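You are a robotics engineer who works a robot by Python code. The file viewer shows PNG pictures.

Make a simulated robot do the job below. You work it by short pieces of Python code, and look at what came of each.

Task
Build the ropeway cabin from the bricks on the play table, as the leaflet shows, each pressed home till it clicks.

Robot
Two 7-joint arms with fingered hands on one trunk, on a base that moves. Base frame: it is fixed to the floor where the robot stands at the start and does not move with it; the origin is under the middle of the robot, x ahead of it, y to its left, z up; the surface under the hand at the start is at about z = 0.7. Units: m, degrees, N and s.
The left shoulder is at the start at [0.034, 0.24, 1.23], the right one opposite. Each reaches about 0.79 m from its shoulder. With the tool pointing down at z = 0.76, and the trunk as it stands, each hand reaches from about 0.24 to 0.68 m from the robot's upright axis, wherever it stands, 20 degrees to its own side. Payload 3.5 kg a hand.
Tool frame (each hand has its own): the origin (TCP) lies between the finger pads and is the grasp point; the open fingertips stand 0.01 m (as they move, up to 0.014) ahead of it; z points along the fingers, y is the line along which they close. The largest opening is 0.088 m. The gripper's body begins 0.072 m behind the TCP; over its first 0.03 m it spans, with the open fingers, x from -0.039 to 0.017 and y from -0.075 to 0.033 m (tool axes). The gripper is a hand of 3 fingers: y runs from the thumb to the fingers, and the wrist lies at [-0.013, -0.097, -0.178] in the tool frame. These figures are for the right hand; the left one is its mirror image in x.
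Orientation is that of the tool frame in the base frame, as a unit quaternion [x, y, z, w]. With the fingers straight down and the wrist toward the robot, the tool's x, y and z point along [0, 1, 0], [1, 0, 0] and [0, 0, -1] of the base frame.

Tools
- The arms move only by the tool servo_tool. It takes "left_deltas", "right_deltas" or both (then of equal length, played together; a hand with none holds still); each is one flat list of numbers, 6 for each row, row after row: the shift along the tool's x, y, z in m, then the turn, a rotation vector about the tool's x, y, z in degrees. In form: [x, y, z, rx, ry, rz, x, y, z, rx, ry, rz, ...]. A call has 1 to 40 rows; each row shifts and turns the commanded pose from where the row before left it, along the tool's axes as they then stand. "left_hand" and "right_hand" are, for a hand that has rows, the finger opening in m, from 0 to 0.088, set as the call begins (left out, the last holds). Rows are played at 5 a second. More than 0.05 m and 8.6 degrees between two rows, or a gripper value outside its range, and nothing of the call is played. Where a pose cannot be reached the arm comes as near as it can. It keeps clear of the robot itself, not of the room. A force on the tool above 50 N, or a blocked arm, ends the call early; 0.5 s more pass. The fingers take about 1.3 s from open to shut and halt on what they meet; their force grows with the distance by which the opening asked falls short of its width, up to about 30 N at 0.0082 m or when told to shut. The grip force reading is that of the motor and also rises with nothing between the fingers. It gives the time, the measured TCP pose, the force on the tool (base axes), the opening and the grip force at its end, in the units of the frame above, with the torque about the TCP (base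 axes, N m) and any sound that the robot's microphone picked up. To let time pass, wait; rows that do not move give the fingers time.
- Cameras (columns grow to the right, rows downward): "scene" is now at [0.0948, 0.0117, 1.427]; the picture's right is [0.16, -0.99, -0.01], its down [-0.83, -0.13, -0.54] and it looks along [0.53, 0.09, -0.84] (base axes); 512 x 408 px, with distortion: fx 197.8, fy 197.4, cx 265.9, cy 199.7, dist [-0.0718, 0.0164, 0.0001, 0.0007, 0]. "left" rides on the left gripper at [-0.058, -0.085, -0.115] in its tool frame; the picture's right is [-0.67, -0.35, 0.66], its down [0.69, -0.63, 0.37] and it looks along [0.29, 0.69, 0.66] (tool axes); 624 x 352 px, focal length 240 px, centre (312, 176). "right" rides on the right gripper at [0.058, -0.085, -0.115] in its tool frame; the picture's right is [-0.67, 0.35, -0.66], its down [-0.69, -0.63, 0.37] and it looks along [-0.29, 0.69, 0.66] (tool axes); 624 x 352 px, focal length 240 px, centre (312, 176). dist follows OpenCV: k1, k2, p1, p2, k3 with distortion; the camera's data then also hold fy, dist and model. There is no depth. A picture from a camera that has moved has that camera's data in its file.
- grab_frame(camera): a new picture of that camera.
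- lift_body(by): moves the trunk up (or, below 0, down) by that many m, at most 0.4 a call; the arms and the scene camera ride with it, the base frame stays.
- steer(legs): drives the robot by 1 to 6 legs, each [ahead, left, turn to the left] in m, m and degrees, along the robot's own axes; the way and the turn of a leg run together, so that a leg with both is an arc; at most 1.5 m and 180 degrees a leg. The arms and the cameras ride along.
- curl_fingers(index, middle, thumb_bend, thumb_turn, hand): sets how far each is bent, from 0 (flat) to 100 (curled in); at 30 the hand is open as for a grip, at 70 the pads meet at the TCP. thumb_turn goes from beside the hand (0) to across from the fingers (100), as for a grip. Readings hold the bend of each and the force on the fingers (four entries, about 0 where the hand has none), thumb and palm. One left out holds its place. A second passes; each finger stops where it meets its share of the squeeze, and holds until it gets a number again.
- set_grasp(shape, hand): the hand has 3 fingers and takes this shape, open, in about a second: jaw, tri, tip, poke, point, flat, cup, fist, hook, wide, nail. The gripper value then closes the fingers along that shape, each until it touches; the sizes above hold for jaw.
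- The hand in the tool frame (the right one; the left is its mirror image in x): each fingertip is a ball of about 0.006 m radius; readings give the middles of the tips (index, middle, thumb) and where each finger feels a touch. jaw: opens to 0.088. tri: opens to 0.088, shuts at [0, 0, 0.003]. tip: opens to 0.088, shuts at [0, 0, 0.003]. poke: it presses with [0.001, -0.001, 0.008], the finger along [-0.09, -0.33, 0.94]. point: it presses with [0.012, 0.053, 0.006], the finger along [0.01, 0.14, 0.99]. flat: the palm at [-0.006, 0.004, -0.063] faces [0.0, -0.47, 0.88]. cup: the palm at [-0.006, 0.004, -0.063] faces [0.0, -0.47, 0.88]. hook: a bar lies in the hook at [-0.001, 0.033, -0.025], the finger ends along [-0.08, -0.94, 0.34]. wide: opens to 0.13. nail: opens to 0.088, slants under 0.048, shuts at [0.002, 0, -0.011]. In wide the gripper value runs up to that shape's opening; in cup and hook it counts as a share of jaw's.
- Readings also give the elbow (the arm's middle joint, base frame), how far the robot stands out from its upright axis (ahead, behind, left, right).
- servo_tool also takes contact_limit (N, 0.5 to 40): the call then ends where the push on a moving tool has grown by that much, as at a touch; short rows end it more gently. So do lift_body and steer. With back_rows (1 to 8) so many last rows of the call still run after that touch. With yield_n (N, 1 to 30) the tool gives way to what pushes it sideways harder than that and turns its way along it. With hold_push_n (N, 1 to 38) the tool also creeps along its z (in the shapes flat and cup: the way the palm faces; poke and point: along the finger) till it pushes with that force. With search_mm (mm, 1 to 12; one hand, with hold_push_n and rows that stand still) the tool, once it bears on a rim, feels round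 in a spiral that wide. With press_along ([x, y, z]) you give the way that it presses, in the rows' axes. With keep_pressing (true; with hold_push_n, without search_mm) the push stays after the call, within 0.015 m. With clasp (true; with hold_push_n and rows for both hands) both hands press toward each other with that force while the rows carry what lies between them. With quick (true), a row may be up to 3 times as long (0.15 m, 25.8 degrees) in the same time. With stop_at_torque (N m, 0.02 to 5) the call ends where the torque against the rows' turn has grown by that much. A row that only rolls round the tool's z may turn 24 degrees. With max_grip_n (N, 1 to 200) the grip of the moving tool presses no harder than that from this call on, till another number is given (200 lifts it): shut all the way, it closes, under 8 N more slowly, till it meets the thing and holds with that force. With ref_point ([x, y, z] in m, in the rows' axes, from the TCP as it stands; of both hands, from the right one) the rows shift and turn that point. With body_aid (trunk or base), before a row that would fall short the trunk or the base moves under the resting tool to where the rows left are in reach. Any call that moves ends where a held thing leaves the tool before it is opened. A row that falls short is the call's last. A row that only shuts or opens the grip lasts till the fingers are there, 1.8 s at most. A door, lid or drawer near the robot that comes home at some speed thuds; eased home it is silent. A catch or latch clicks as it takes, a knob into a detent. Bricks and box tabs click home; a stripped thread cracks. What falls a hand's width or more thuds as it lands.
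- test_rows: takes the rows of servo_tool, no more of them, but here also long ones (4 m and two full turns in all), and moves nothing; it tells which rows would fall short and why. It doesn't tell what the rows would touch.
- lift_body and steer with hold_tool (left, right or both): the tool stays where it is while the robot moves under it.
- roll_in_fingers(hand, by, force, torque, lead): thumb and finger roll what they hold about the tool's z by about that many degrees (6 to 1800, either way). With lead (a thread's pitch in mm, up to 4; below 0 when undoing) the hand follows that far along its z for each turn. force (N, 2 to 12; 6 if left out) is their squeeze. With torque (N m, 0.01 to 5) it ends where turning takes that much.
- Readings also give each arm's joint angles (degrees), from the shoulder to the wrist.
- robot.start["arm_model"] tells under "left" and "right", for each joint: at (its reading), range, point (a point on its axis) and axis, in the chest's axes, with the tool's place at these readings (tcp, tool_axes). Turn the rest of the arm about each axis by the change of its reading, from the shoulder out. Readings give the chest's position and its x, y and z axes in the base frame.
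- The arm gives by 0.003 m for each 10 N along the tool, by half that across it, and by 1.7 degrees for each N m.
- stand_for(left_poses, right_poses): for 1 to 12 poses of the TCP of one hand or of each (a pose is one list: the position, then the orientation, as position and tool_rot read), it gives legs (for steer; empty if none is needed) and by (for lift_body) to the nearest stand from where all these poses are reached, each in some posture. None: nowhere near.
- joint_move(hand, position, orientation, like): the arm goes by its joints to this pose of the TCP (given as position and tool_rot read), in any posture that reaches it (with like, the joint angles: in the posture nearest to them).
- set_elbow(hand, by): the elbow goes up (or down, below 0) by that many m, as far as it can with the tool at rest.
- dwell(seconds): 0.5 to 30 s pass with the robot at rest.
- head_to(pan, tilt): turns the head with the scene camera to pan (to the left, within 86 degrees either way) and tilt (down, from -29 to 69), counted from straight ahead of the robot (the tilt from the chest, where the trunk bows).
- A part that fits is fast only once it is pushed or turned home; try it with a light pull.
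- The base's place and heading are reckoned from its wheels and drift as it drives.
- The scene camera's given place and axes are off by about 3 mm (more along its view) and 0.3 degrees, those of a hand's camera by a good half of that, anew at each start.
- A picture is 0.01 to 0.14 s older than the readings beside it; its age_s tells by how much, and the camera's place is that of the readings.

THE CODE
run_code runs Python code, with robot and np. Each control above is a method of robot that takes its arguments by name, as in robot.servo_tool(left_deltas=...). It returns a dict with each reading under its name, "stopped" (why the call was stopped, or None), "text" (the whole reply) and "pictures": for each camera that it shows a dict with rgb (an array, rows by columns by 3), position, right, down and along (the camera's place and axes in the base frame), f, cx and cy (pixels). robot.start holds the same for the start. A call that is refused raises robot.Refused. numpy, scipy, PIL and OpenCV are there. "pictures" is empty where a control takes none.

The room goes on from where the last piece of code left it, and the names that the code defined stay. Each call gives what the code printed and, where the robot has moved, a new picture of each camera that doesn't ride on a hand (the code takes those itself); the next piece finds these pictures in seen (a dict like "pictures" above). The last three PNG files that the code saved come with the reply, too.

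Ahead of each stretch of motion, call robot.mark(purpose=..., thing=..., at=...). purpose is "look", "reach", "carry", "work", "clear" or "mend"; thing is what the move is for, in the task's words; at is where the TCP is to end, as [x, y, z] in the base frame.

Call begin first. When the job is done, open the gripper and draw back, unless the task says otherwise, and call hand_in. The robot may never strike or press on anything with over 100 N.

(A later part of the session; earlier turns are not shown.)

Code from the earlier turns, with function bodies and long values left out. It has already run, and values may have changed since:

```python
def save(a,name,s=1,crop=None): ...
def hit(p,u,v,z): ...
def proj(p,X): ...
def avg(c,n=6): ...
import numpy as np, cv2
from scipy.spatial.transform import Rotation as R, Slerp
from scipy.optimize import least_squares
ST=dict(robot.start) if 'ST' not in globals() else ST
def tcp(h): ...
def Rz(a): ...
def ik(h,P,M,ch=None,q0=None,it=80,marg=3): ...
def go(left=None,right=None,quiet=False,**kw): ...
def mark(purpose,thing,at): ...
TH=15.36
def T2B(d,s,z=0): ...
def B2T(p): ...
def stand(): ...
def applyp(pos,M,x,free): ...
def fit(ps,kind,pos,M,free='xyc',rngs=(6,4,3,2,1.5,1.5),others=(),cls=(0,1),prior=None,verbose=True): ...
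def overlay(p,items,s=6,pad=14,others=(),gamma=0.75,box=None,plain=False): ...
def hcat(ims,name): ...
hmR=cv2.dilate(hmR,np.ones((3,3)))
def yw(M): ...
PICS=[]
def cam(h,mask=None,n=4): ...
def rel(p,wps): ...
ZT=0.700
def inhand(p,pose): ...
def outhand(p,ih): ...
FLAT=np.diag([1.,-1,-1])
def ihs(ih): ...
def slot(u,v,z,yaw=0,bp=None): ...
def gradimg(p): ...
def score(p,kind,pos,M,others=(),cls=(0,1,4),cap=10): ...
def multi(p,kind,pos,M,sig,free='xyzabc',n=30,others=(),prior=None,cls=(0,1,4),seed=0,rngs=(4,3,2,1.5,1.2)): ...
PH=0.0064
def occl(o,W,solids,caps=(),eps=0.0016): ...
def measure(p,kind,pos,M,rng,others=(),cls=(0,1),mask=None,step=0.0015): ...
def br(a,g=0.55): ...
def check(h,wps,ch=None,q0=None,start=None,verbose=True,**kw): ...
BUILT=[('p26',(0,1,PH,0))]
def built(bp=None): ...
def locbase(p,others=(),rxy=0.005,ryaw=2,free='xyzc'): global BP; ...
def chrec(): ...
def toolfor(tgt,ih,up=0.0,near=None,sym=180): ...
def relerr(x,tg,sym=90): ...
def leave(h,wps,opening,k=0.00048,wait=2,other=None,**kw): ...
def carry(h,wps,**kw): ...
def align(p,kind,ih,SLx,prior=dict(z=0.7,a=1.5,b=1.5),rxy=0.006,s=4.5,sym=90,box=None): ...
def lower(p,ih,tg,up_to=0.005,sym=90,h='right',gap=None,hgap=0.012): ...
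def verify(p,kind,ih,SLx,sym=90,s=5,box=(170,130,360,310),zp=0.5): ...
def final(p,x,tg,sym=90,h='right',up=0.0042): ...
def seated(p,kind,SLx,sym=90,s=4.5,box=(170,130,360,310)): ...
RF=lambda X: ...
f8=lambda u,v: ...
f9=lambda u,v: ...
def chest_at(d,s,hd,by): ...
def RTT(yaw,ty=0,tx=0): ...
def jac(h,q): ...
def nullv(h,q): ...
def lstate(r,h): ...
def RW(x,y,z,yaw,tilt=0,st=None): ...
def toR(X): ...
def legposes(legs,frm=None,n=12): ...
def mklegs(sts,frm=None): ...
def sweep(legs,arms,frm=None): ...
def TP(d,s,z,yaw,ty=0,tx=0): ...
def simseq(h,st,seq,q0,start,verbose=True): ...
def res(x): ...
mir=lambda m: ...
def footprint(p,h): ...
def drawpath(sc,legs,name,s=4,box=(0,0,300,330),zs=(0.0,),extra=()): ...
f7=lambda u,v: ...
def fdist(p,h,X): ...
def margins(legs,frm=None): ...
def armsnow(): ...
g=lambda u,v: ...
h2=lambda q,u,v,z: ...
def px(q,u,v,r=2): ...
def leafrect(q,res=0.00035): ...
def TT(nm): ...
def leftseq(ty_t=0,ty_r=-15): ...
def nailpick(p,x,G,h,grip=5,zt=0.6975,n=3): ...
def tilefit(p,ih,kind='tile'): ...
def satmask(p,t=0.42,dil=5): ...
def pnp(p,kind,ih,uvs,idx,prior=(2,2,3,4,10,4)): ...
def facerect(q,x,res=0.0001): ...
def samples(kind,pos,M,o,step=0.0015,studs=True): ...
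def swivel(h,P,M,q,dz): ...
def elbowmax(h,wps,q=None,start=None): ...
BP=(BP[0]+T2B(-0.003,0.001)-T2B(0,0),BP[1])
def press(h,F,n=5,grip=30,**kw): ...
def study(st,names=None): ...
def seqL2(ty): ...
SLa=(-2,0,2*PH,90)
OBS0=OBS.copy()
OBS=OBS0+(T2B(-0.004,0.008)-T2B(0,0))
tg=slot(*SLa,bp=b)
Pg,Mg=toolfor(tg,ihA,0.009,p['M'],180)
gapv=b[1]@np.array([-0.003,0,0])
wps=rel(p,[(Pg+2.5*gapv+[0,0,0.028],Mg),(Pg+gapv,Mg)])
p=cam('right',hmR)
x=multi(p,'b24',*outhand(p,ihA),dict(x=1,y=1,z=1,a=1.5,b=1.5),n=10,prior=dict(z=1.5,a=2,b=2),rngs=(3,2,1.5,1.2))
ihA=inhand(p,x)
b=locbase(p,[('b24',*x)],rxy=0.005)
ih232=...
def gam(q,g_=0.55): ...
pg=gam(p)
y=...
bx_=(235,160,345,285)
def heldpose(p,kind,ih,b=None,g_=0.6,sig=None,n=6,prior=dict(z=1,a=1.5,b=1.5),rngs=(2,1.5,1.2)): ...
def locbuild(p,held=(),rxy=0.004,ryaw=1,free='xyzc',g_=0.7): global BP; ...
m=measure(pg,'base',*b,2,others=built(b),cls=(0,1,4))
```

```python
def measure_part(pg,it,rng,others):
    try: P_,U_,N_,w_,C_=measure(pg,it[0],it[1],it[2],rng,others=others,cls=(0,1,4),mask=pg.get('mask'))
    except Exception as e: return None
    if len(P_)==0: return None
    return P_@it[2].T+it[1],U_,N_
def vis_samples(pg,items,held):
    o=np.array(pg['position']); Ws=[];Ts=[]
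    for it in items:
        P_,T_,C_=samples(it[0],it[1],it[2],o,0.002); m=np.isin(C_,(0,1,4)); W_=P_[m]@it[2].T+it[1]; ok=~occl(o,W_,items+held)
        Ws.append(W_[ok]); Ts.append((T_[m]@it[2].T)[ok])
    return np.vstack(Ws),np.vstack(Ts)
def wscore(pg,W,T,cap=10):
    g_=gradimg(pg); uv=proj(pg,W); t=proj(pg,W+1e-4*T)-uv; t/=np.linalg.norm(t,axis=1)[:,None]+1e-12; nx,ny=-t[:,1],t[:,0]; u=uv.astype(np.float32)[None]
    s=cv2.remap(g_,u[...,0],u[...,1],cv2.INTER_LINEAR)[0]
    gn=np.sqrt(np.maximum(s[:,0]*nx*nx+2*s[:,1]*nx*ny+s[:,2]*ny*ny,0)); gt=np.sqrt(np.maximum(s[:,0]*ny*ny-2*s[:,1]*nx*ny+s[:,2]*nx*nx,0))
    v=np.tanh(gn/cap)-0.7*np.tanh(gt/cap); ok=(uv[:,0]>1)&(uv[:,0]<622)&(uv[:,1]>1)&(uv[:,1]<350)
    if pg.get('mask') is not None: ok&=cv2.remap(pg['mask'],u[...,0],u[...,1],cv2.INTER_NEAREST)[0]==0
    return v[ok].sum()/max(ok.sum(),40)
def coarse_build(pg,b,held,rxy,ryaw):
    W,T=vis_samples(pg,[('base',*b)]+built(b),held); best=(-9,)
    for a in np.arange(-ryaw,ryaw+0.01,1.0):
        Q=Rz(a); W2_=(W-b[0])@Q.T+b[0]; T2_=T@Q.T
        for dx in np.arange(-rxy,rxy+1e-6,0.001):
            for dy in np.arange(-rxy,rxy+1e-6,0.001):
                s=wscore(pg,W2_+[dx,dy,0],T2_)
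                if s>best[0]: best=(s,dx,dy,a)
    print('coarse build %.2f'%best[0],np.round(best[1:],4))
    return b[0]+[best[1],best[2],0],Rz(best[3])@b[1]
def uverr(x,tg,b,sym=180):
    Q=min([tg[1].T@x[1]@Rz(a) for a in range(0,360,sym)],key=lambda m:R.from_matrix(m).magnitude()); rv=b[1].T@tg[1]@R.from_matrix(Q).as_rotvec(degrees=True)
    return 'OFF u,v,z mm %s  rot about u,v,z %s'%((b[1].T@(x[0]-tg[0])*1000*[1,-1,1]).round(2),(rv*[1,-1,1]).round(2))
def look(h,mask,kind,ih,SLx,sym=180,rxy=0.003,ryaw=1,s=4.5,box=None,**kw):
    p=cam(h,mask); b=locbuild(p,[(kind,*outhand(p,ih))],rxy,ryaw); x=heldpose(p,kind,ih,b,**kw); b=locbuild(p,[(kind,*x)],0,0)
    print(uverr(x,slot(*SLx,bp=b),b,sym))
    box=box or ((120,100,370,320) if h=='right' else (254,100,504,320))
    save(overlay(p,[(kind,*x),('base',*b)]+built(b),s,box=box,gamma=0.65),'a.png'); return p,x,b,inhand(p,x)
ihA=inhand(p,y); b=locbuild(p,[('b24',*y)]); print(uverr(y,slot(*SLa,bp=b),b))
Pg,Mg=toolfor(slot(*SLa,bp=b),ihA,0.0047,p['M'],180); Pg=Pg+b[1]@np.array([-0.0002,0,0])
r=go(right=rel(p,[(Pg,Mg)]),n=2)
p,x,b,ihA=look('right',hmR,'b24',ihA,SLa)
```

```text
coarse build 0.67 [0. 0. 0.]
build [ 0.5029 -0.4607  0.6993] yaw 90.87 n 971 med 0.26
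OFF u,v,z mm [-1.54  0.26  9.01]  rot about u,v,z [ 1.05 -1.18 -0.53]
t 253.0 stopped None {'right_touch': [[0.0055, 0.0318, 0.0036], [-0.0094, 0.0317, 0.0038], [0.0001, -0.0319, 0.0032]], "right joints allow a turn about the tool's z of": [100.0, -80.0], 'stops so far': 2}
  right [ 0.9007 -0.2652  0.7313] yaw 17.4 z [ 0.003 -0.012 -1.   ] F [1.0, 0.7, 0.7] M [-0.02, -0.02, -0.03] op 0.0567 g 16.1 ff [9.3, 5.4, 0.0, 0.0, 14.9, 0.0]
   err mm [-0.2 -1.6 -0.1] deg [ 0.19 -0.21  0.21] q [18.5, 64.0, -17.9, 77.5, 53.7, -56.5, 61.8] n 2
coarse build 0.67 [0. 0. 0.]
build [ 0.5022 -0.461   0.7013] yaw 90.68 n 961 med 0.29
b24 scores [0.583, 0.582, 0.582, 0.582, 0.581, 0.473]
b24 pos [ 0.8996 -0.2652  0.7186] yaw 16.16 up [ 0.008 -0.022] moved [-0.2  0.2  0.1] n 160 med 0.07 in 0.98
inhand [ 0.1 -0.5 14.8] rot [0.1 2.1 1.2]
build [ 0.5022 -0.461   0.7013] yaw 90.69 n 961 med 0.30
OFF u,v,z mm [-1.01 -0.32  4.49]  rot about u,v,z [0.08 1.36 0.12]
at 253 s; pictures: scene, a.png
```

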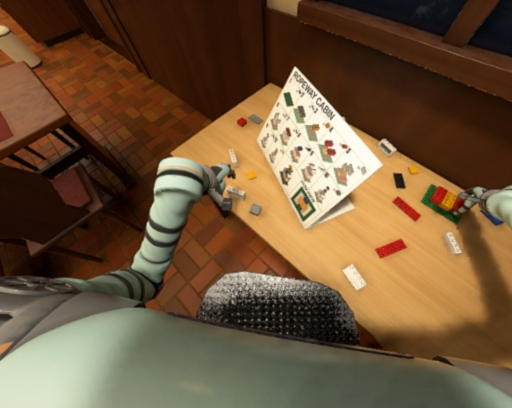

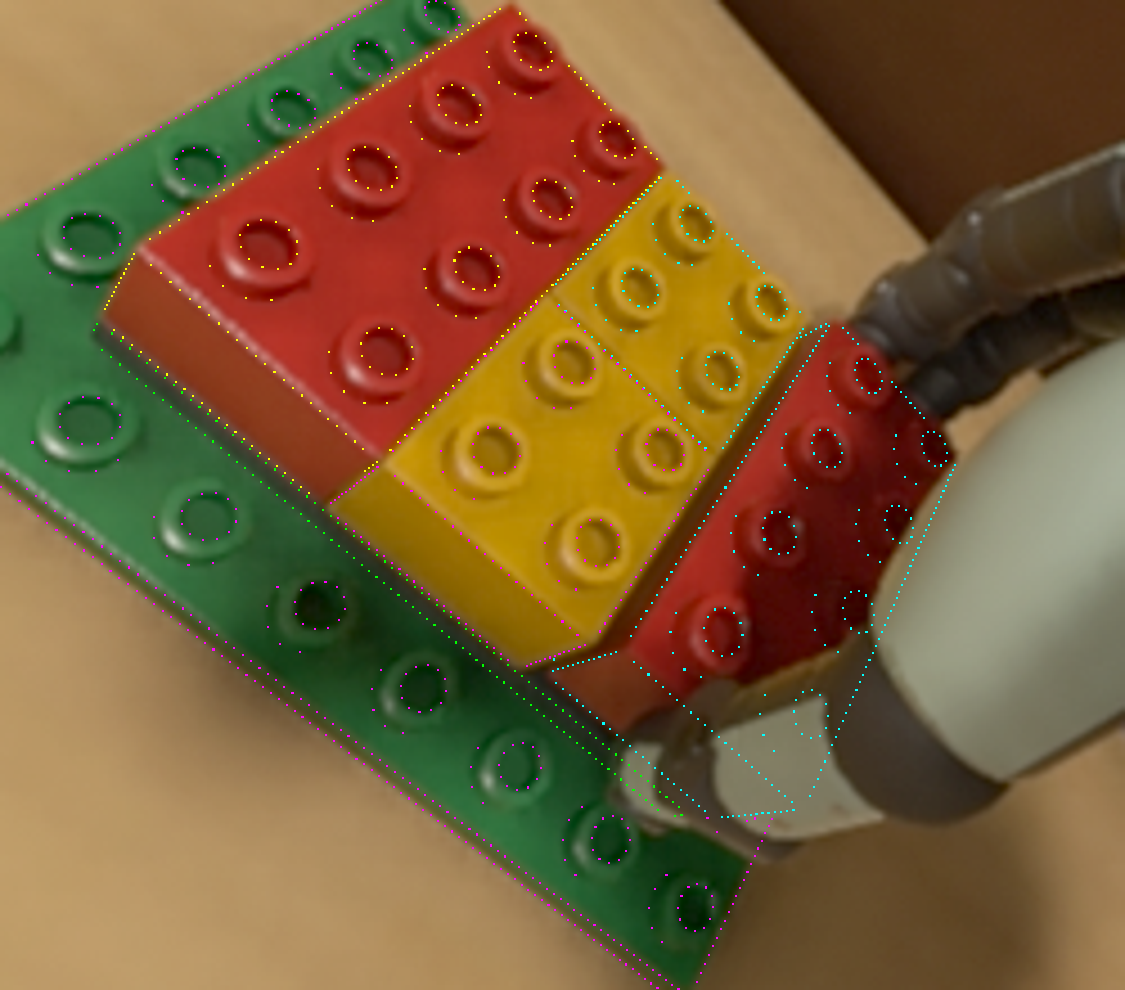

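```python
b=locbuild(p,[('b24',*x)],0,0,free='xyzabc'); print(b[1][:,2].round(4),uverr(x,slot(*SLa,bp=b),b))
def fin(p,x,b,SLx,sym=180,h='right',up=0.0040,k=1.0):
    tg=slot(*SLx,bp=b); Pg,Mg=toolfor((tg[0]+b[1][:,2]*up,tg[1]),inhand(p,x),0,p['M'],sym)
    rv=R.from_matrix(Mg@p['M'].T).as_rotvec(degrees=True); print('move',((Pg-p['tcp'])*1000).round(2),rv.round(2))
    assert np.linalg.norm(rv)<5 and np.linalg.norm(Pg-p['tcp'])<0.008
    return go(**{h:rel(p,[(Pg,Mg)])},n=1,quiet=True)
r=fin(p,x,b,SLa)
mark('work','red 2x4 brick',tcp('right')[0]-[0,0,0.004])
r=press('right',28,6)
p,x,b,ihA=look('right',hmR,'b24',ihA,SLa,rxy=0.004,sig=dict(x=1,y=1,z=1.5),n=8,prior=dict(z=2,a=1.5,b=1.5))
```

```text
build [ 0.5023 -0.461   0.7012] yaw 90.72 n 962 med 0.25
[-0.0044 -0.0047  1.    ] OFF u,v,z mm [-1.   -0.4   4.72]  rot about u,v,z [0.39 1.17 0.08]
move [-0.07  1.34 -0.71] [-1.02 -0.7  -0.09]
t 254.8 stopped None {'left_mean force': [-0.13, 0.11, -0.2], 'right_mean force': [-0.95, -1.77, 18.85], 'right_touch': [[0.0048, 0.0315, 0.0041], [-0.0098, 0.0326, 0.0028], [-0.0021, -0.0315, 0.0021]], "right joints allow a turn about the tool's z of": [90.0, -20.0], 'stops so far': 2}
  right [ 0.8999 -0.2628  0.7285] yaw 16.8 z [ 0.023 -0.027 -0.999] F [-0.6, -3.2, 26.6] M [-0.05, -0.01, -0.05] op 0.0497 g 29.9 ff [18.1, 11.7, 0.0, 0.0, 31.0, 0.0]
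HEARD None
coarse build 0.66 [0. 0. 0.]
build [ 0.5021 -0.4608  0.6997] yaw 90.52 n 935 med 0.30
b24 scores [0.536, 0.516, 0.516, 0.51, 0.495, 0.477]
b24 pos [ 0.899  -0.2633  0.7146] yaw 16.18 up [-0.005 -0.004] moved [-0.1 -0.   0.1] n 154 med 0.02 in 1.00
inhand [ 0.  -0.5 14.6] rot [0.5 2.  0.6]
build [ 0.5021 -0.4608  0.6997] yaw 90.54 n 939 med 0.30
OFF u,v,z mm [ 0.83 -0.15  2.07]  rot about u,v,z [-0.35  0.15  0.28]
at 255 s; pictures: scene, a.png
```

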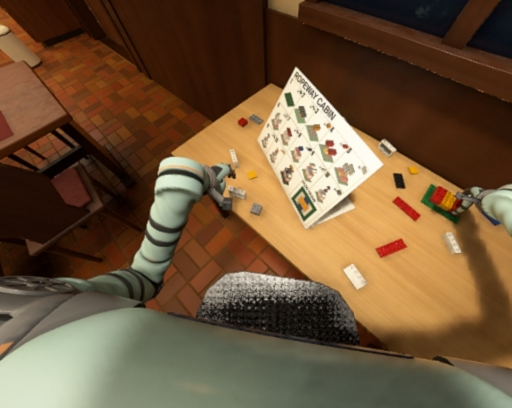

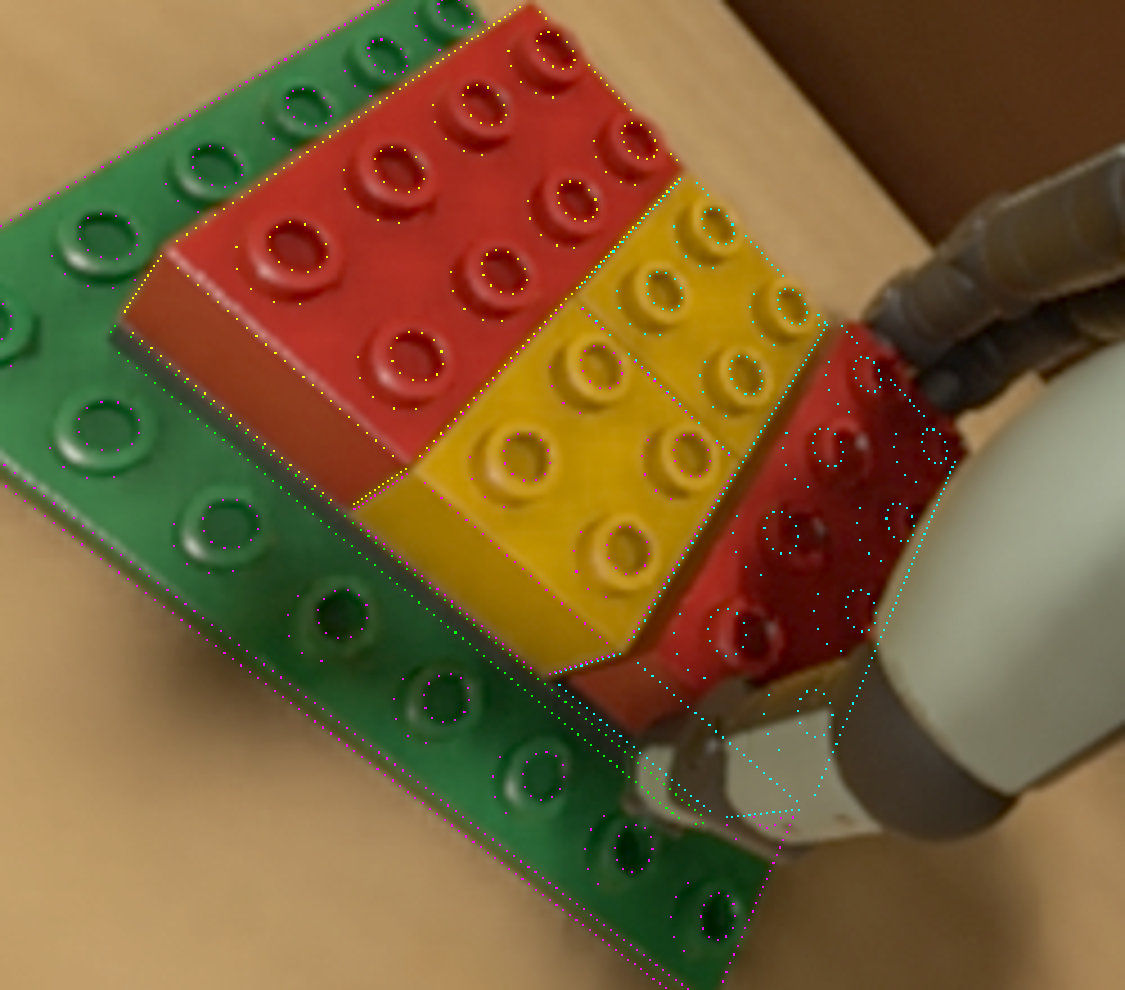

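```python
def restpose(p,kind,SLx,b,dz=0.0035,sig=dict(x=1,y=1,z=1.2),n=14,free='xyzabc',prior=dict(a=1.5,b=1.5),g_=0.55):
    u,v,z,yaw=SLx; pg=gam(p,g_)
    x=multi(pg,kind,*slot(u,v,z+dz,yaw,bp=b),sig,free=free,n=n,prior=prior,rngs=(2,1.5,1.2),others=[('base',*b)]+built(b)); print(ihs(inhand(p,x))); print(uverr(x,slot(*SLx,bp=b),b)); return x
b=locbuild(p,[('b24',*slot(-2,0,2*PH+0.004,90))],0,0,free='xyzabc')
x=restpose(p,'b24',SLa,b)
hcat([overlay(p,[('b24',*x)]+built(b)[2:4],8,box=(215,160,345,285),gamma=0.5),overlay(p,[('b24',*x)],8,box=(215,160,345,285),gamma=0.5,plain=True)],'a.png')
```

```text
build [ 0.5021 -0.4608  0.6997] yaw 90.53 n 958 med 0.31
b24 scores [0.561, 0.558, 0.557, 0.55, 0.55, 0.527]
b24 pos [ 0.8991 -0.2644  0.7172] yaw -163.71 up [ 0.01  -0.017] moved [-0.1  0.1  0. ] n 126 med 0.05 in 0.98
inhand [-1.1 -0.8 12. ] rot [1.1 3.  0.5]
OFF u,v,z mm [-0.23 -0.38  4.68]  rot about u,v,z [0.36 1.06 0.4 ]
at 255 s; pictures: none, as the robot has not moved
```

```python
i1=overlay(p,[('b24',*x)]+built(b)[2:4],7,box=(225,160,335,285),gamma=0.5); i2=overlay(p,[('b24',*x)],7,box=(225,160,335,285),gamma=0.5,plain=True)
hcat([i1,i2],'b.png'); print(i1.shape)
```

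```text
(875, 770, 3)
at 255 s; pictures: b.png
```

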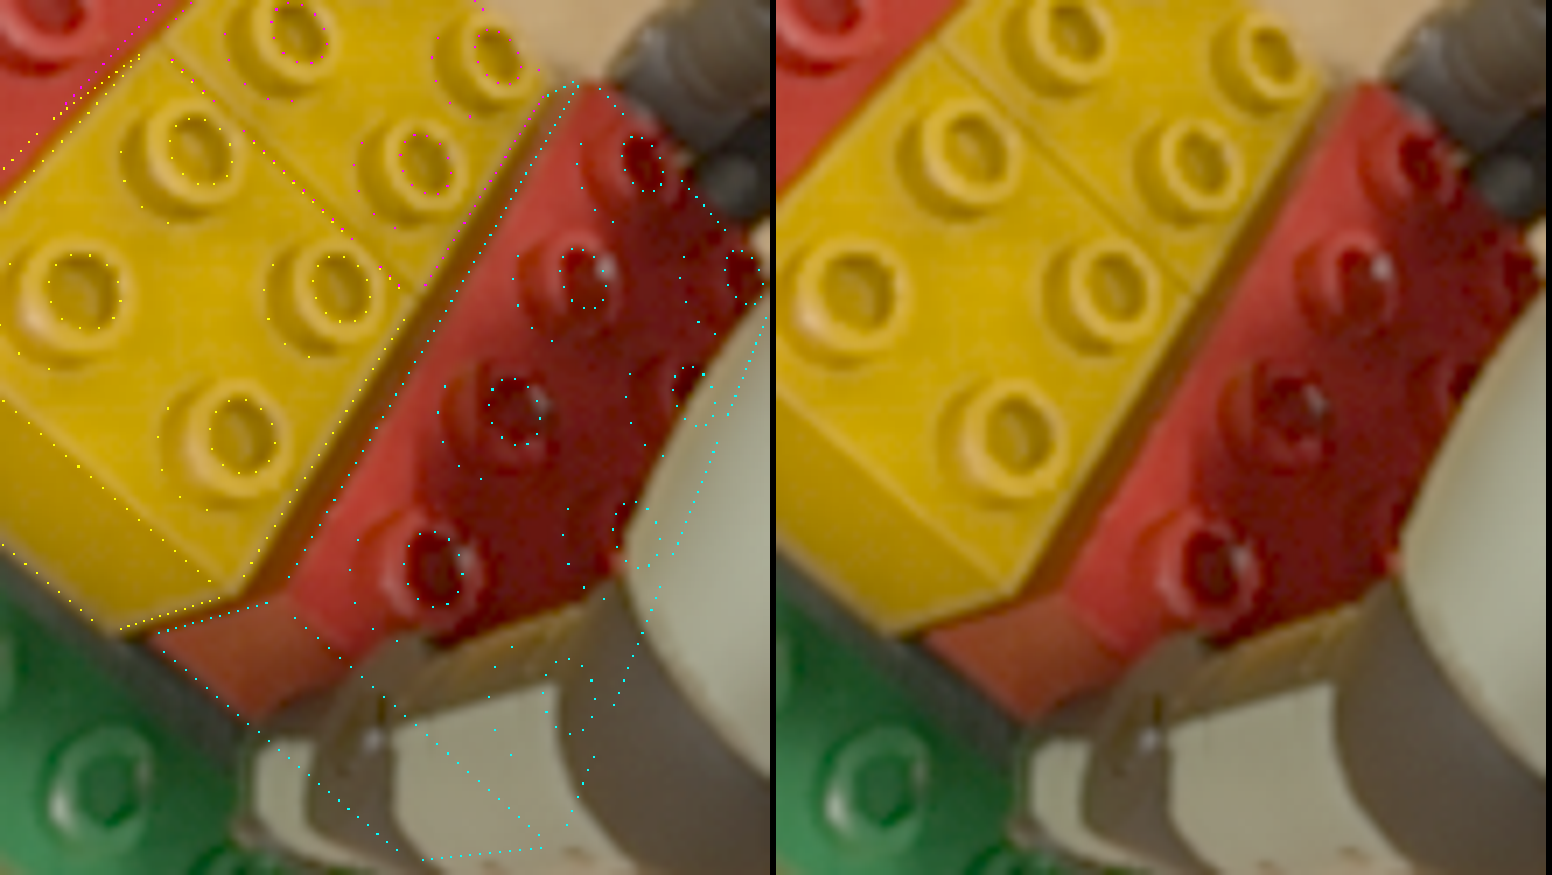

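```python
for g_ in(1.0,0.55):
  pg=gam(p,g_)
  for cls in((4,),(0,1,4),(3,4)):
    its=built(b); o=[]
    for i in(2,3,4):
        y=fit(pg,*its[i],free='xy',rngs=(1.5,1.2,1.2),cls=cls,others=its[:i]+its[i+1:]+[('b24',*x)],verbose=False); o.append((b[1].T@(y[0]-its[i][1])*1000*[1,-1,1]).round(2)[:2].tolist())
    rr=[]
    for dz in(0.0038,0.0043):
        t=slot(-2,0,2*PH+dz,90,bp=b); y=fit(pg,'b24',*t,free='xyc',rngs=(2,1.5,1.2,1.2),cls=cls,others=its,verbose=False); rr.append(((b[1].T@(y[0]-t[0])*1000*[1,-1,1]).round(2)[:2].tolist(),round(yw(y[1])-yw(t[1]),2)))
    print(g_,cls,'yellow rear, yellow front, left red',o,'held',rr)
```

```text
1.0 (4,) yellow rear, yellow front, left red [[0.14, 0.09], [0.16, -0.04], [0.19, -0.06]] held [([-0.88, -0.19], np.float64(-3.6)), ([-0.87, 0.1], np.float64(0.52))]
1.0 (0, 1, 4) yellow rear, yellow front, left red [[0.01, -0.04], [-0.0, -0.14], [-0.02, -0.13]] held [([-0.99, 0.02], np.float64(-1.68)), ([-0.97, 0.06], np.float64(0.27))]
1.0 (3, 4) yellow rear, yellow front, left red [[0.12, 0.16], [0.13, 0.01], [0.18, 0.05]] held [([-1.27, 0.56], np.float64(0.23)), ([-1.02, 0.18], np.float64(0.27))]
0.55 (4,) yellow rear, yellow front, left red [[0.19, 0.05], [0.17, -0.03], [0.18, -0.11]] held [([-1.17, 0.11], np.float64(-1.55)), ([-0.93, -0.27], np.float64(-1.27))]
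0.55 (0, 1, 4) yellow rear, yellow front, left red [[-0.01, -0.08], [-0.03, -0.18], [-0.11, -0.16]] held [([-0.8, -0.1], np.float64(-1.79)), ([-0.74, -0.39], np.float64(-1.91))]
0.55 (3, 4) yellow rear, yellow front, left red [[0.15, 0.13], [0.14, 0.01], [0.17, 0.03]] held [([-1.36, 0.63], np.float64(0.16)), ([-1.12, 0.24], np.float64(0.18))]
at 255 s; pictures: none, as the robot has not moved
```

```python
P,M=tcp('right'); mark('mend','red 2x4 brick',P)
r=leave('right',[(P+[0,0,0.0030]+b[1]@np.array([0.0006,0,0]),M)],None,wait=2)
p=cam('right',hmR); b=locbuild(p,[('b24',*slot(-2,0,2*PH+0.006,90))],0.003,1,free='xyzabc')
x=restpose(p,'b24',SLa,b,dz=0.0065,sig=dict(x=1,y=1,z=1.5))
save(overlay(p,[('b24',*x)]+built(b)[2:4],8,box=(215,160,345,285),gamma=0.5),'b.png')
```

```text
t 255.7 stopped None {'right_touch': [[0.004, 0.0316, 0.0032], [-0.01, 0.0319, 0.0034], [-0.0006, -0.0322, 0.0017]], "right joints allow a turn about the tool's z of": [100.0, -80.0], 'stops so far': 2}
  right [ 0.9006 -0.2629  0.7297] yaw 16.9 z [ 0.014 -0.028 -1.   ] F [0.0, 1.0, 0.3] M [0.0, -0.03, 0.0] op 0.0485 g 30.3 ff [18.4, 11.0, 0.0, 0.0, 29.4, 0.0]
   err mm [ 0.9 -0.7 -1.8] n 3 [19.1, 63.3, -18.1, 77.4, 52.1, -57.9, 63.1]
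coarse build 0.65 [0.002 0.    0.   ]
build [ 0.5039 -0.4613  0.7004] yaw 91.13 n 960 med 0.27
b24 scores [0.594, 0.593, 0.592, 0.59, 0.589, 0.586]
b24 pos [ 0.8986 -0.263   0.7217] yaw -163.25 up [0.019 0.009] moved [-0.6  0.9  0.8] n 129 med 0.07 in 0.98
inhand [ 0.3 -2.7  9.2] rot [1.5 1.6 0.2]
OFF u,v,z mm [ 1.76 -2.72  8.52]  rot about u,v,z [ 1.22 -0.29  0.26]
at 256 s; pictures: scene, b.png
```

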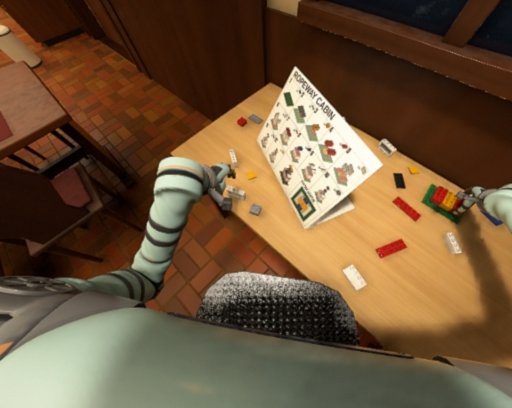

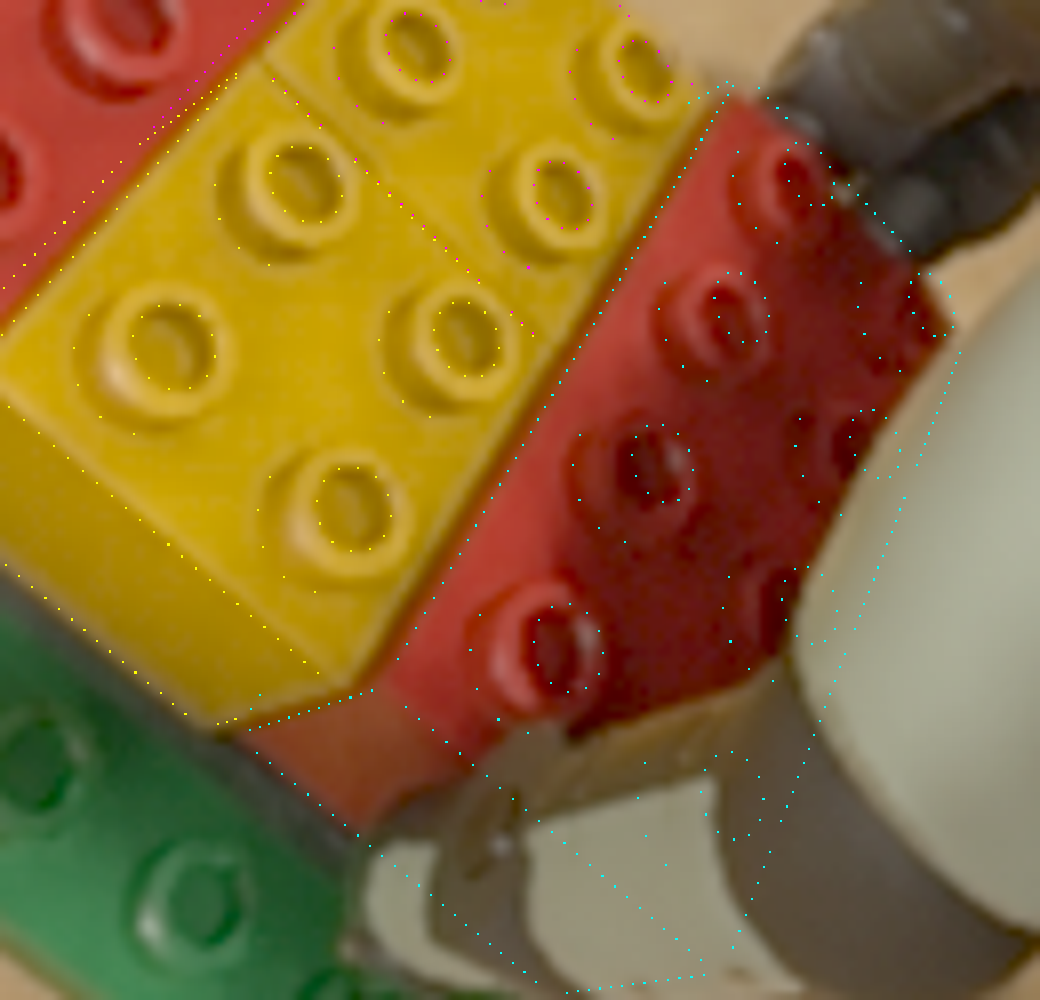

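```python
def ihvec(ih):
    F_=min([FLAT@Rz(a) for a in (0,90,180,270)],key=lambda m:R.from_matrix(ih[1]@m.T).magnitude())
    return np.r_[ih[0]*1000,R.from_matrix(ih[1]@F_.T).as_rotvec(degrees=True)],F_
def hfit(p,kind,ih,sig,b=None,n=10,g_=0.6,spread=None,rngs=(2,1.5,1.2,1.2),extra=(),seed=0,verbose=True):
    """held part; prior (tool frame, mm and deg) centred on ih"""
    pg=gam(p,g_); ot=(([('base',*b)]+built(b)) if b is not None else [])+list(extra)
    v0,F_=ihvec(ih); sig=np.array(sig,float); rg=np.random.default_rng(seed); out=[]
    mk=lambda v:outhand(p,(v[:3]/1000,R.from_rotvec(v[3:],degrees=True).as_matrix()@F_))
    for i in range(n):
        v=v0+(rg.normal(size=6)*(sig if spread is None else np.array(spread))*0.8 if i else 0)
        for rng in rngs:
            x_=mk(v); o=measure_part(pg,(kind,*x_),rng,ot)
            if o is None: break
            Wl=(o[0]-x_[0])@x_[1]
            def f(v):
                y_=mk(v); e=((proj(pg,Wl@y_[1].T+y_[0])-o[1])*o[2]).sum(1)
                return np.r_[np.sign(e)*np.sqrt(np.log1p((e/0.4)**2))*0.55,(v-v0)/sig]
            v=least_squares(f,v,diff_step=None,x_scale=1,max_nfev=12).x
        x_=mk(v); W_,T_=vis_samples(pg,[(kind,*x_)],ot); out.append((wscore(pg,W_,T_)-0.004*(((v-v0)/sig)**2).sum(),v))
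    out.sort(key=lambda t:-t[0])
    if verbose:
        for s_,v in out[:3]: print('  held %.3f'%s_,v.round(1))
    return mk(out[0][1])
ihp=(np.array([-0.0005,-0.0006,0.012]),R.from_rotvec([0.5,2,0.6],degrees=True).as_matrix()@ihvec(ihA)[1])
pp=PICS[-2]; bb=locbuild(pp,[('b24',*outhand(pp,ihp))],0.003,1,free='xyzabc'); y=hfit(pp,'b24',ihp,(1.5,0.35,2,1.2,2,1),bb,n=14); print(uverr(y,slot(*SLa,bp=bb),bb))
b=locbuild(p,[('b24',*outhand(p,ihp))],0.003,1,free='xyzabc'); x=hfit(p,'b24',ihp,(1.5,0.35,2,1.2,2,1),b,n=14); print(uverr(x,slot(*SLa,bp=b),b))
hcat([overlay(q,[('b24',*z_)]+built(b_)[2:4],7,box=(225,160,335,285),gamma=0.5) for q,z_,b_ in((pp,y,bb),(p,x,b))],'b.png')
```

```text
coarse build 0.67 [-0.002  0.     0.   ]
build [ 0.5021 -0.4608  0.6997] yaw 90.53 n 958 med 0.31
  held 0.552 [-1.3 -0.7 11.8  0.9  2.3  0.2]
  held 0.544 [-1.  -0.6 12.2  1.3  3.3  0.3]
  held 0.544 [-1.  -0.7 12.   1.1  3.2  0.3]
OFF u,v,z mm [-0.41 -0.3   4.89]  rot about u,v,z [0.15 0.41 0.74]
coarse build 0.65 [0.002 0.    0.   ]
build [ 0.5039 -0.4613  0.7004] yaw 91.13 n 960 med 0.27
  held 0.591 [-1.5 -0.7 13.3  0.7  0.8  0.4]
  held 0.590 [-1.5 -0.7 13.4  0.6  0.9  0.4]
  held 0.590 [-1.5 -0.7 13.4  0.6  0.9  0.4]
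OFF u,v,z mm [-0.18 -0.69  4.45]  rot about u,v,z [ 0.42 -1.12  0.07]
at 256 s; pictures: b.png
```

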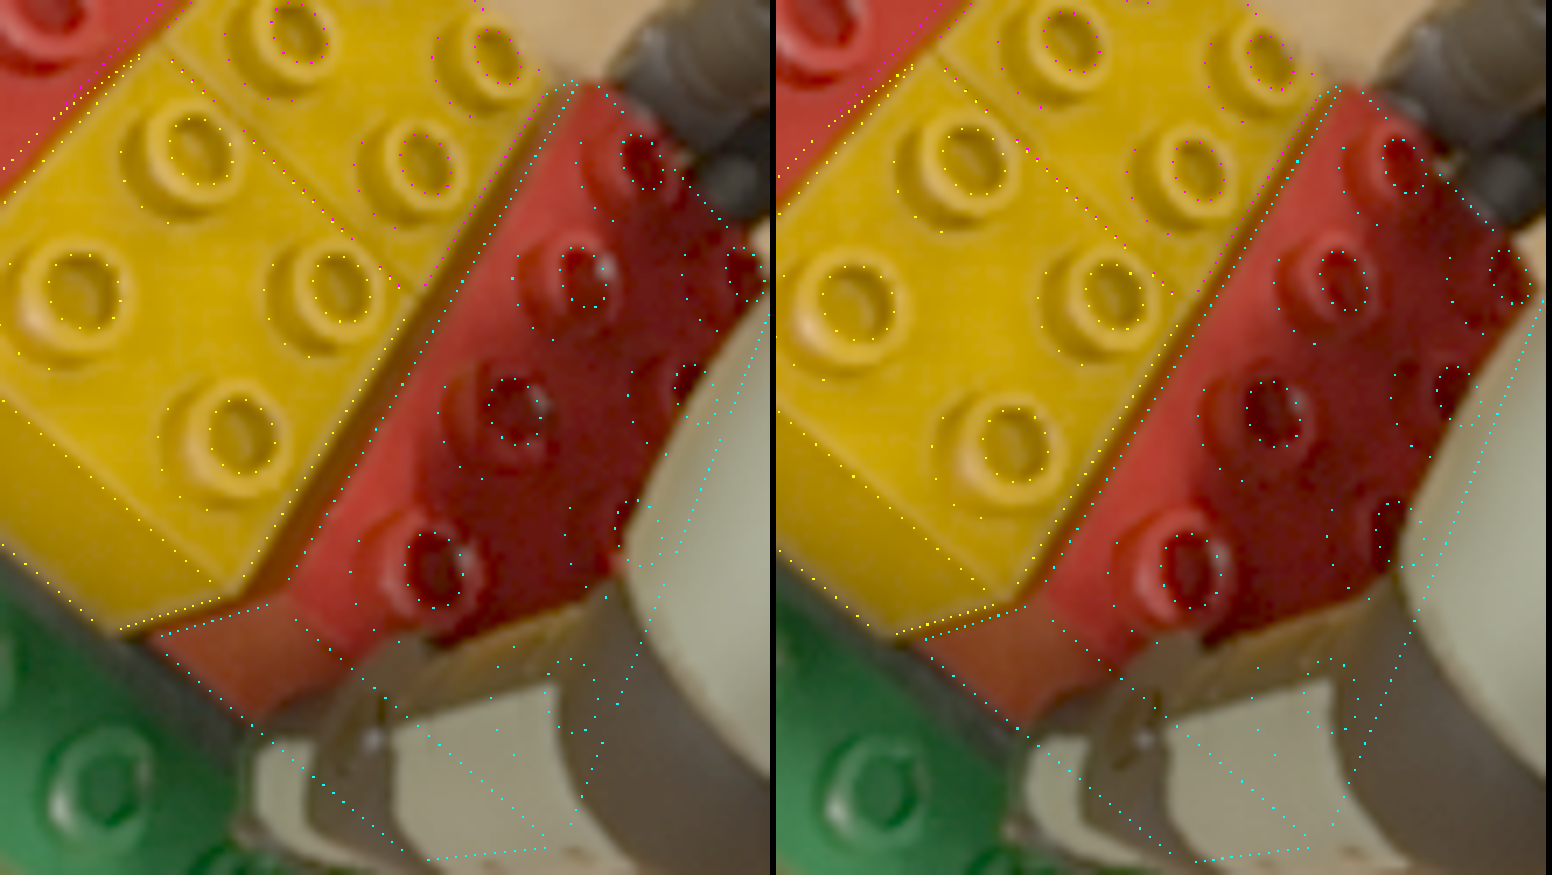

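```python
ihA=inhand(p,x)
r=fin(p,x,b,SLa,up=0.0044)
mark('work','red 2x4 brick',tcp('right')[0]-[0,0,0.004])
r=press('right',30,6)
p=cam('right',hmR); b=locbuild(p,[('b24',*outhand(p,ihA))],0.003,1,free='xyzabc'); x=hfit(p,'b24',(ihA[0]-[0,0,0.001],ihA[1]),(1.5,0.35,2,1.2,2,1),b,n=12); print(uverr(x,slot(*SLa,bp=b),b))
save(overlay(p,[('b24',*x)]+built(b)[2:4],7,box=(215,160,345,285),gamma=0.5),'b.png')
```

```text
move [ 0.59  0.09 -0.01] [ 1.19 -0.09 -0.07]
t 257.8 stopped None {'left_mean force': [0.2, 0.08, -0.05], 'right_mean force': [-0.44, -2.09, 17.36], 'right_touch': [[0.0044, 0.0325, 0.003], [-0.0108, 0.0319, 0.0027], [-0.0023, -0.0326, 0.0021]], "right joints allow a turn about the tool's z of": [90.0, -20.0], 'heard': 'click', 'stops so far': 2}
  right [ 0.9007 -0.262   0.7245] yaw 16.7 z [ 0.025 -0.006 -1.   ] F [-2.3, -4.2, 28.9] M [-0.09, 0.03, -0.1] op 0.0487 g 29.9 ff [17.5, 11.9, 0.0, 0.0, 32.5, 0.0]
HEARD click
coarse build 0.67 [0. 0. 0.]
build [ 0.5037 -0.4612  0.7005] yaw 90.98 n 940 med 0.27
  held 0.608 [-1.5 -0.7 12.1  1.5  2.6  0.6]
  held 0.602 [-1.5 -0.7 12.1  1.6  2.6  0.6]
  held 0.598 [-2.7 -0.7 10.2  0.9  0.9  0.3]
OFF u,v,z mm [ 0.89 -0.51  0.12]  rot about u,v,z [ 0.39  1.71 -0.25]
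at 258 s; pictures: scene, b.png
```

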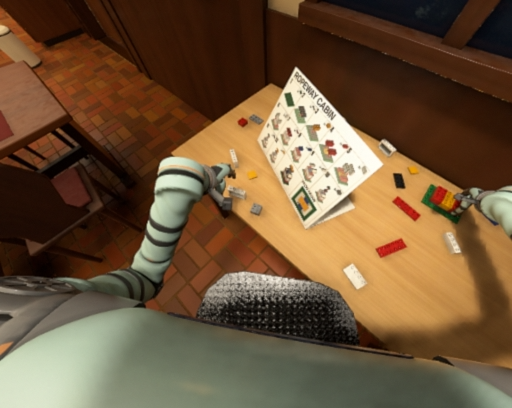

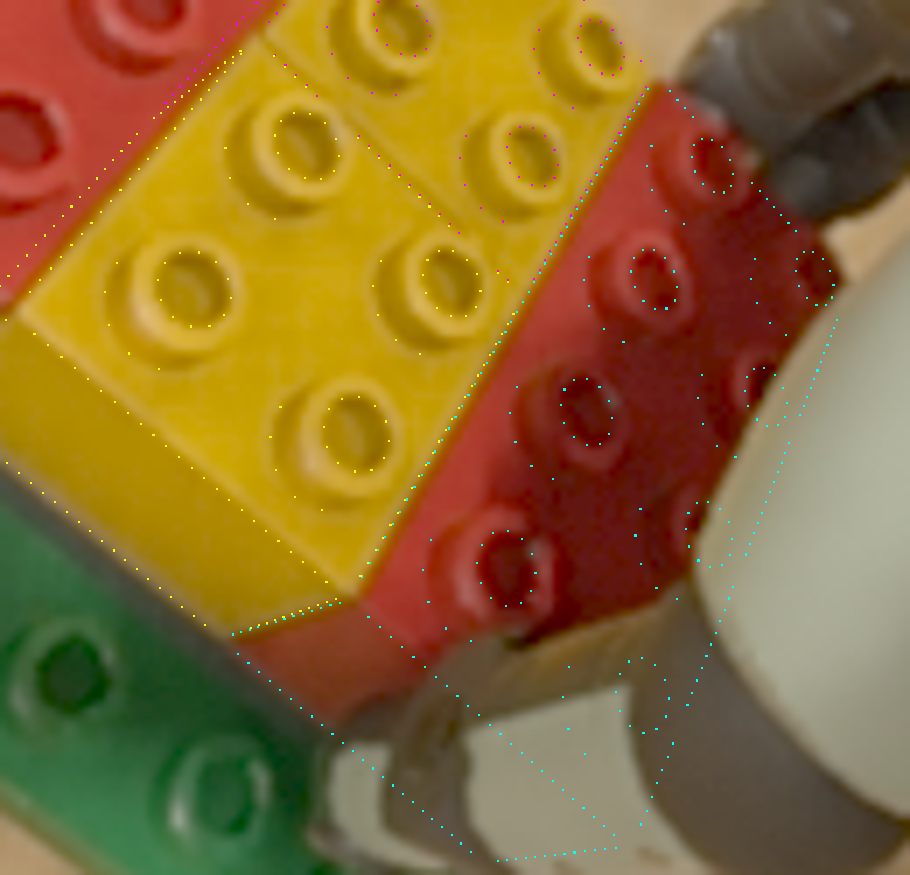

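```python
BUILT.append(('b24',SLa)); bx,bs=B2T(BP[0])[:2]
sc9=avg('scene')
print('TR',[B2T(hit(sc9,381.5,164.5,z)).round(3) for z in(0.96,0.966,0.972)],'BR',B2T(hit(sc9,306.5,225.5,0.70)).round(3))
save(overlay(dict(sc9,mask=None),[],5,box=(280,110,512,300),plain=True) if 0 else sc9['rgb'],'s.png',5,crop=(280,110,512,300))
l2=(0.560,0.022); st0=tuple(stand())
def seqL2(ty):
    return [('L2',[TP(0.51,-0.30,0.785,45,ty/2),TP(0.535,-0.10,0.78,70,ty),TP(*l2,0.765,73.4,ty),TP(*l2,0.727,73.4,ty)]),
            ('put',[TP(*l2,0.775,73.4,ty),TP(0.535,-0.10,0.79,70,ty),TP(0.52,-0.30,0.80,45,ty),TP(bx+0.024,bs,0.79,0,ty),TP(bx+0.024,bs,0.76,0,ty)])]
s0=TP(bx,bs-0.03,0.79,5)
for st,ty in [(st0+(-0.28,),-25),(st0+(-0.30,),-25),(st0+(-0.30,),-18),(st0+(-0.30,),-32)]:
    print('---',st,ty); q0=np.array(ST['right_joint angles'],float)
    for by in np.linspace(-0.10,st[3],8): q0=ik('right',*s0,ch=chest_at(*st[:3],by),q0=q0)[0]
    print(q0.round()); _=simseq('right',st,seqL2(ty),q0,s0)
```

```text
0.793350119995915
TR [array([ 0.241, -0.222,  0.96 ]), array([ 0.235, -0.222,  0.966]), array([ 0.229, -0.222,  0.972])] BR [ 0.116 -0.16   0.7  ]
--- (np.float64(-0.228), np.float64(-0.311), np.float64(33.94), -0.28) -25
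[-16.  88.  52. 104.  94. -83.  65.]
L2     e 0.163 {'leaf': (0.095, 'cam'), 'sill': (0.088, 'fore'), 'wall': (0.059, 'palm')} [-56. 145.  78.  82.  74. -29.  24.] el [ 0.3  -0.46  0.98] reach 0.48
put    e 0.156 {'leaf': (0.095, 'cam'), 'sill': (0.086, 'wr'), 'wall': (0.054, 'palm')} [-62. 114.  80.  99.  84. -90.  85.] el [ 0.25 -0.61  0.99] reach 0.43
--- (np.float64(-0.228), np.float64(-0.311), np.float64(33.94), -0.3) -25
[-16.  87.  60. 105.  98. -89.  66.]
L2     e 0.139 {'leaf': (0.095, 'cam'), 'sill': (0.086, 'fore'), 'wall': (0.059, 'palm')} [-64. 145.  96.  79.  76. -41.  19.] el [ 0.31 -0.45  0.97] reach 0.49
put    e 0.136 {'leaf': (0.095, 'cam'), 'sill': (0.083, 'fore'), 'wall': (0.054, 'palm')} [-61. 111.  86. 101.  87. -95.  84.] el [ 0.25 -0.61  0.97] reach 0.42
--- (np.float64(-0.228), np.float64(-0.311), np.float64(33.94), -0.3) -18
[-16.  87.  60. 105.  98. -89.  66.]
L2     e 0.144 {'leaf': (0.106, 'cam'), 'sill': (0.068, 'fore'), 'wall': (0.053, 'palm')} [-64. 145.  98.  77.  84. -40.  15.] el [ 0.31 -0.45  0.97] reach 0.49
put    e 0.140 {'leaf': (0.108, 'cam'), 'sill': (0.064, 'fore'), 'wall': (0.053, 'palm')} [-54. 108.  79. 101.  88. -88.  81.] el [ 0.24 -0.63  0.97] reach 0.42
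--- (np.float64(-0.228), np.float64(-0.311), np.float64(33.94), -0.3) -32
[-16.  87.  60. 105.  98. -89.  66.]
L2     e 0.144 {'leaf': (0.083, 'cam'), 'sill': (0.101, 'wr'), 'wall': (0.064, 'palm')} [-64. 145.  98.  81.  67. -43.  23.] el [ 0.31 -0.45  0.97] reach 0.48
put    e 0.140 {'leaf': (0.083, 'cam'), 'sill': (0.097, 'wr'), 'wall': (0.054, 'palm')} [ -63.  114.   87.  100.   87. -102.   86.] el [ 0.26 -0.6   0.97] reach 0.42
at 258 s; pictures: s.png
```

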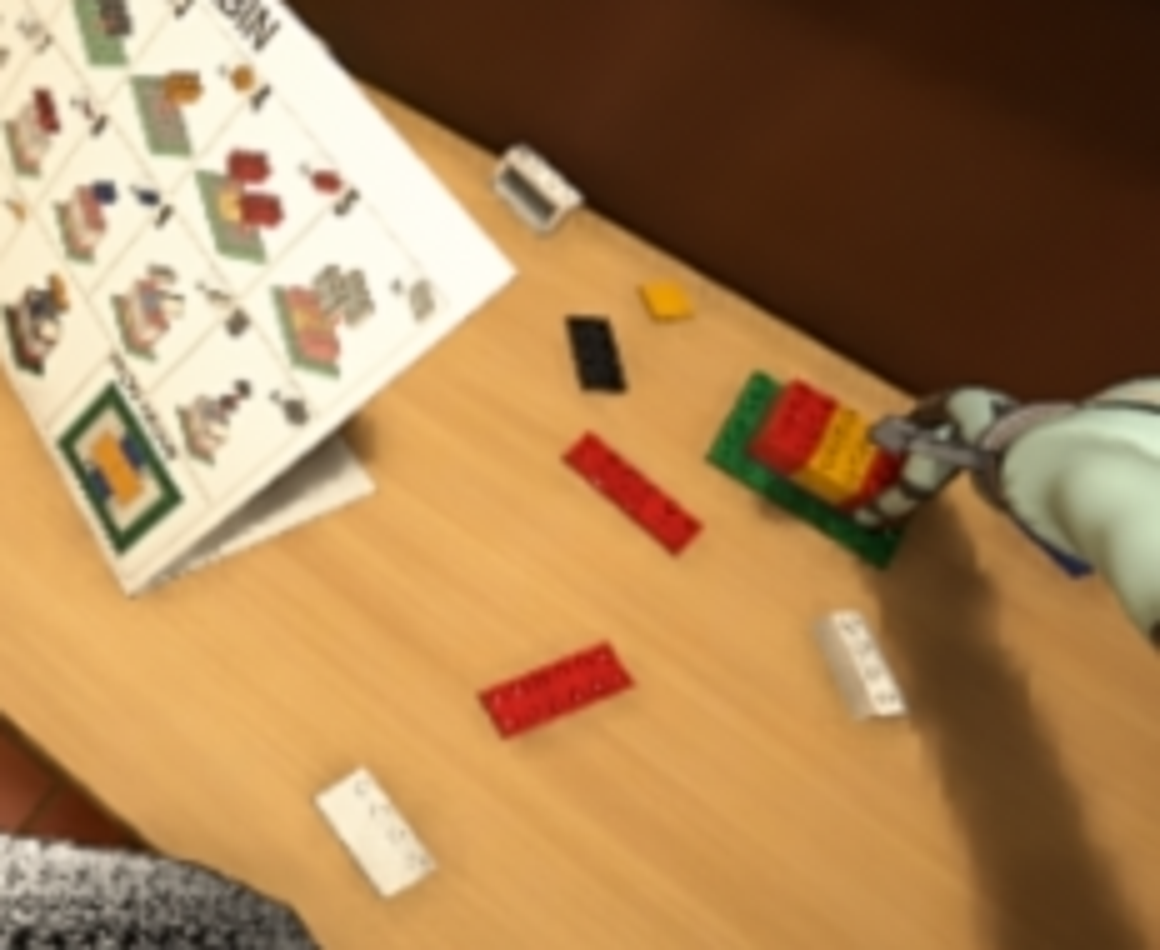

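```python
P,M=tcp('right')
s0=TP(0.50,-0.33,0.79,35,-10)
wR=[(P+[0,0,0.045],M),s0]
q1,e,w=check('right',wR)
def seqL2(ty):
    return [('L2',[TP(0.535,-0.10,0.78,70,ty),TP(*l2,0.765,73.4,ty),TP(*l2,0.727,73.4,ty)]),
            ('put',[TP(*l2,0.775,73.4,ty),TP(0.535,-0.10,0.79,70,ty),TP(0.52,-0.30,0.80,45,ty),TP(bx+0.024,bs,0.79,0,ty),TP(bx+0.024,bs,0.76,0,ty)])]
for st,ty in [(st0+(-0.29,),-25)]:
    q0=q1
    for by in np.linspace(-0.10,st[3],10): o=ik('right',*s0,ch=chest_at(*st[:3],by),q0=q0); q0=o[0]
    print(q0.round(),B2T(o[2][3]).round(3)); ch=chest_at(*st)
    for k_ in range(4):
        print('elbow',B2T(ik('right',*s0,ch=ch,q0=q0)[2][3]).round(3),q0.round()); _=simseq('right',st,seqL2(ty),q0,s0)
        z0=ik('right',*s0,ch=ch,q0=q0)[2][3][2]
        while True:
            n_=nullv('right',q0); oa=ik('right',*s0,ch=ch,q0=q0+n_); ob=ik('right',*s0,ch=ch,q0=q0-n_); o=oa if oa[2][3][2]<ob[2][3][2] else ob; q0=o[0]
            if o[2][3][2]<z0-0.04: break
```

```text
check right ikerr 0.0002 {'leaf': (0.147, 'cam'), 'table': (0.098, 'wr'), 'sill': (0.101, 'wr'), 'wall': (0.079, 'palm')} q [ 39.  58. -29.  79.  60. -64.  37.] elbow [ 0.209 -0.574  0.994]
[ 45.  96.  -3. 109.  96. -85.  54.] [ 0.266 -0.614  0.918]
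elbow [ 0.266 -0.614  0.918] [ 45.  96.  -3. 109.  96. -85.  54.]
L2     e 0.000 {'leaf': (0.055, 'fore'), 'sill': (0.074, 'fore'), 'wall': (0.059, 'palm')} [100.  34. -37.  48.  64. -72.   0.] el [ 0.31 -0.29  0.85] reach 0.56
put    e 0.000 {'leaf': (0.057, 'fore'), 'sill': (0.067, 'fore'), 'wall': (0.054, 'palm')} [ 41. 106. -16. 106.  88. -98.  85.] el [ 0.25 -0.62  0.96] reach 0.40
elbow [ 0.274 -0.606  0.875] [ 45.  87.   4. 109.  95. -96.  55.]
L2     e 0.000 {'leaf': (0.052, 'fore'), 'sill': (0.074, 'fore'), 'wall': (0.059, 'palm')} [ 99.  33. -33.  48.  62. -73.  -1.] el [ 0.31 -0.28  0.84] reach 0.56
put    e 0.000 {'leaf': (0.054, 'fore'), 'sill': (0.067, 'fore'), 'wall': (0.054, 'palm')} [  34.   98.   -2.  105.   87. -107.   84.] el [ 0.26 -0.63  0.92] reach 0.40
elbow [ 0.28  -0.589  0.834] [  47.   78.    9.  109.   94. -108.   56.]
L2     e 0.000 {'leaf': (0.048, 'fore'), 'sill': (0.074, 'fore'), 'wall': (0.059, 'palm')} [ 98.  31. -29.  47.  59. -75.  -2.] el [ 0.3  -0.28  0.83] reach 0.56
put    e 0.000 {'leaf': (0.049, 'fore'), 'sill': (0.067, 'fore'), 'wall': (0.054, 'palm')} [  35.   86.    7.  105.   84. -121.   83.] el [ 0.26 -0.62  0.86] reach 0.40
elbow [ 0.284 -0.56   0.792] [  50.   67.   14.  109.   94. -121.   57.]
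L2     e 0.000 {'leaf': (0.041, 'fore'), 'sill': (0.074, 'fore'), 'wall': (0.059, 'palm')} [ 97.  29. -22.  47.  55. -77.  -4.] el [ 0.3  -0.27  0.83] reach 0.56
put    e 0.000 {'leaf': (0.043, 'fore'), 'sill': (0.067, 'fore'), 'wall': (0.054, 'palm')} [  40.   72.   14.  106.   81. -136.   80.] el [ 0.26 -0.59  0.8 ] reach 0.40
at 258 s; pictures: none, as the robot has not moved
```

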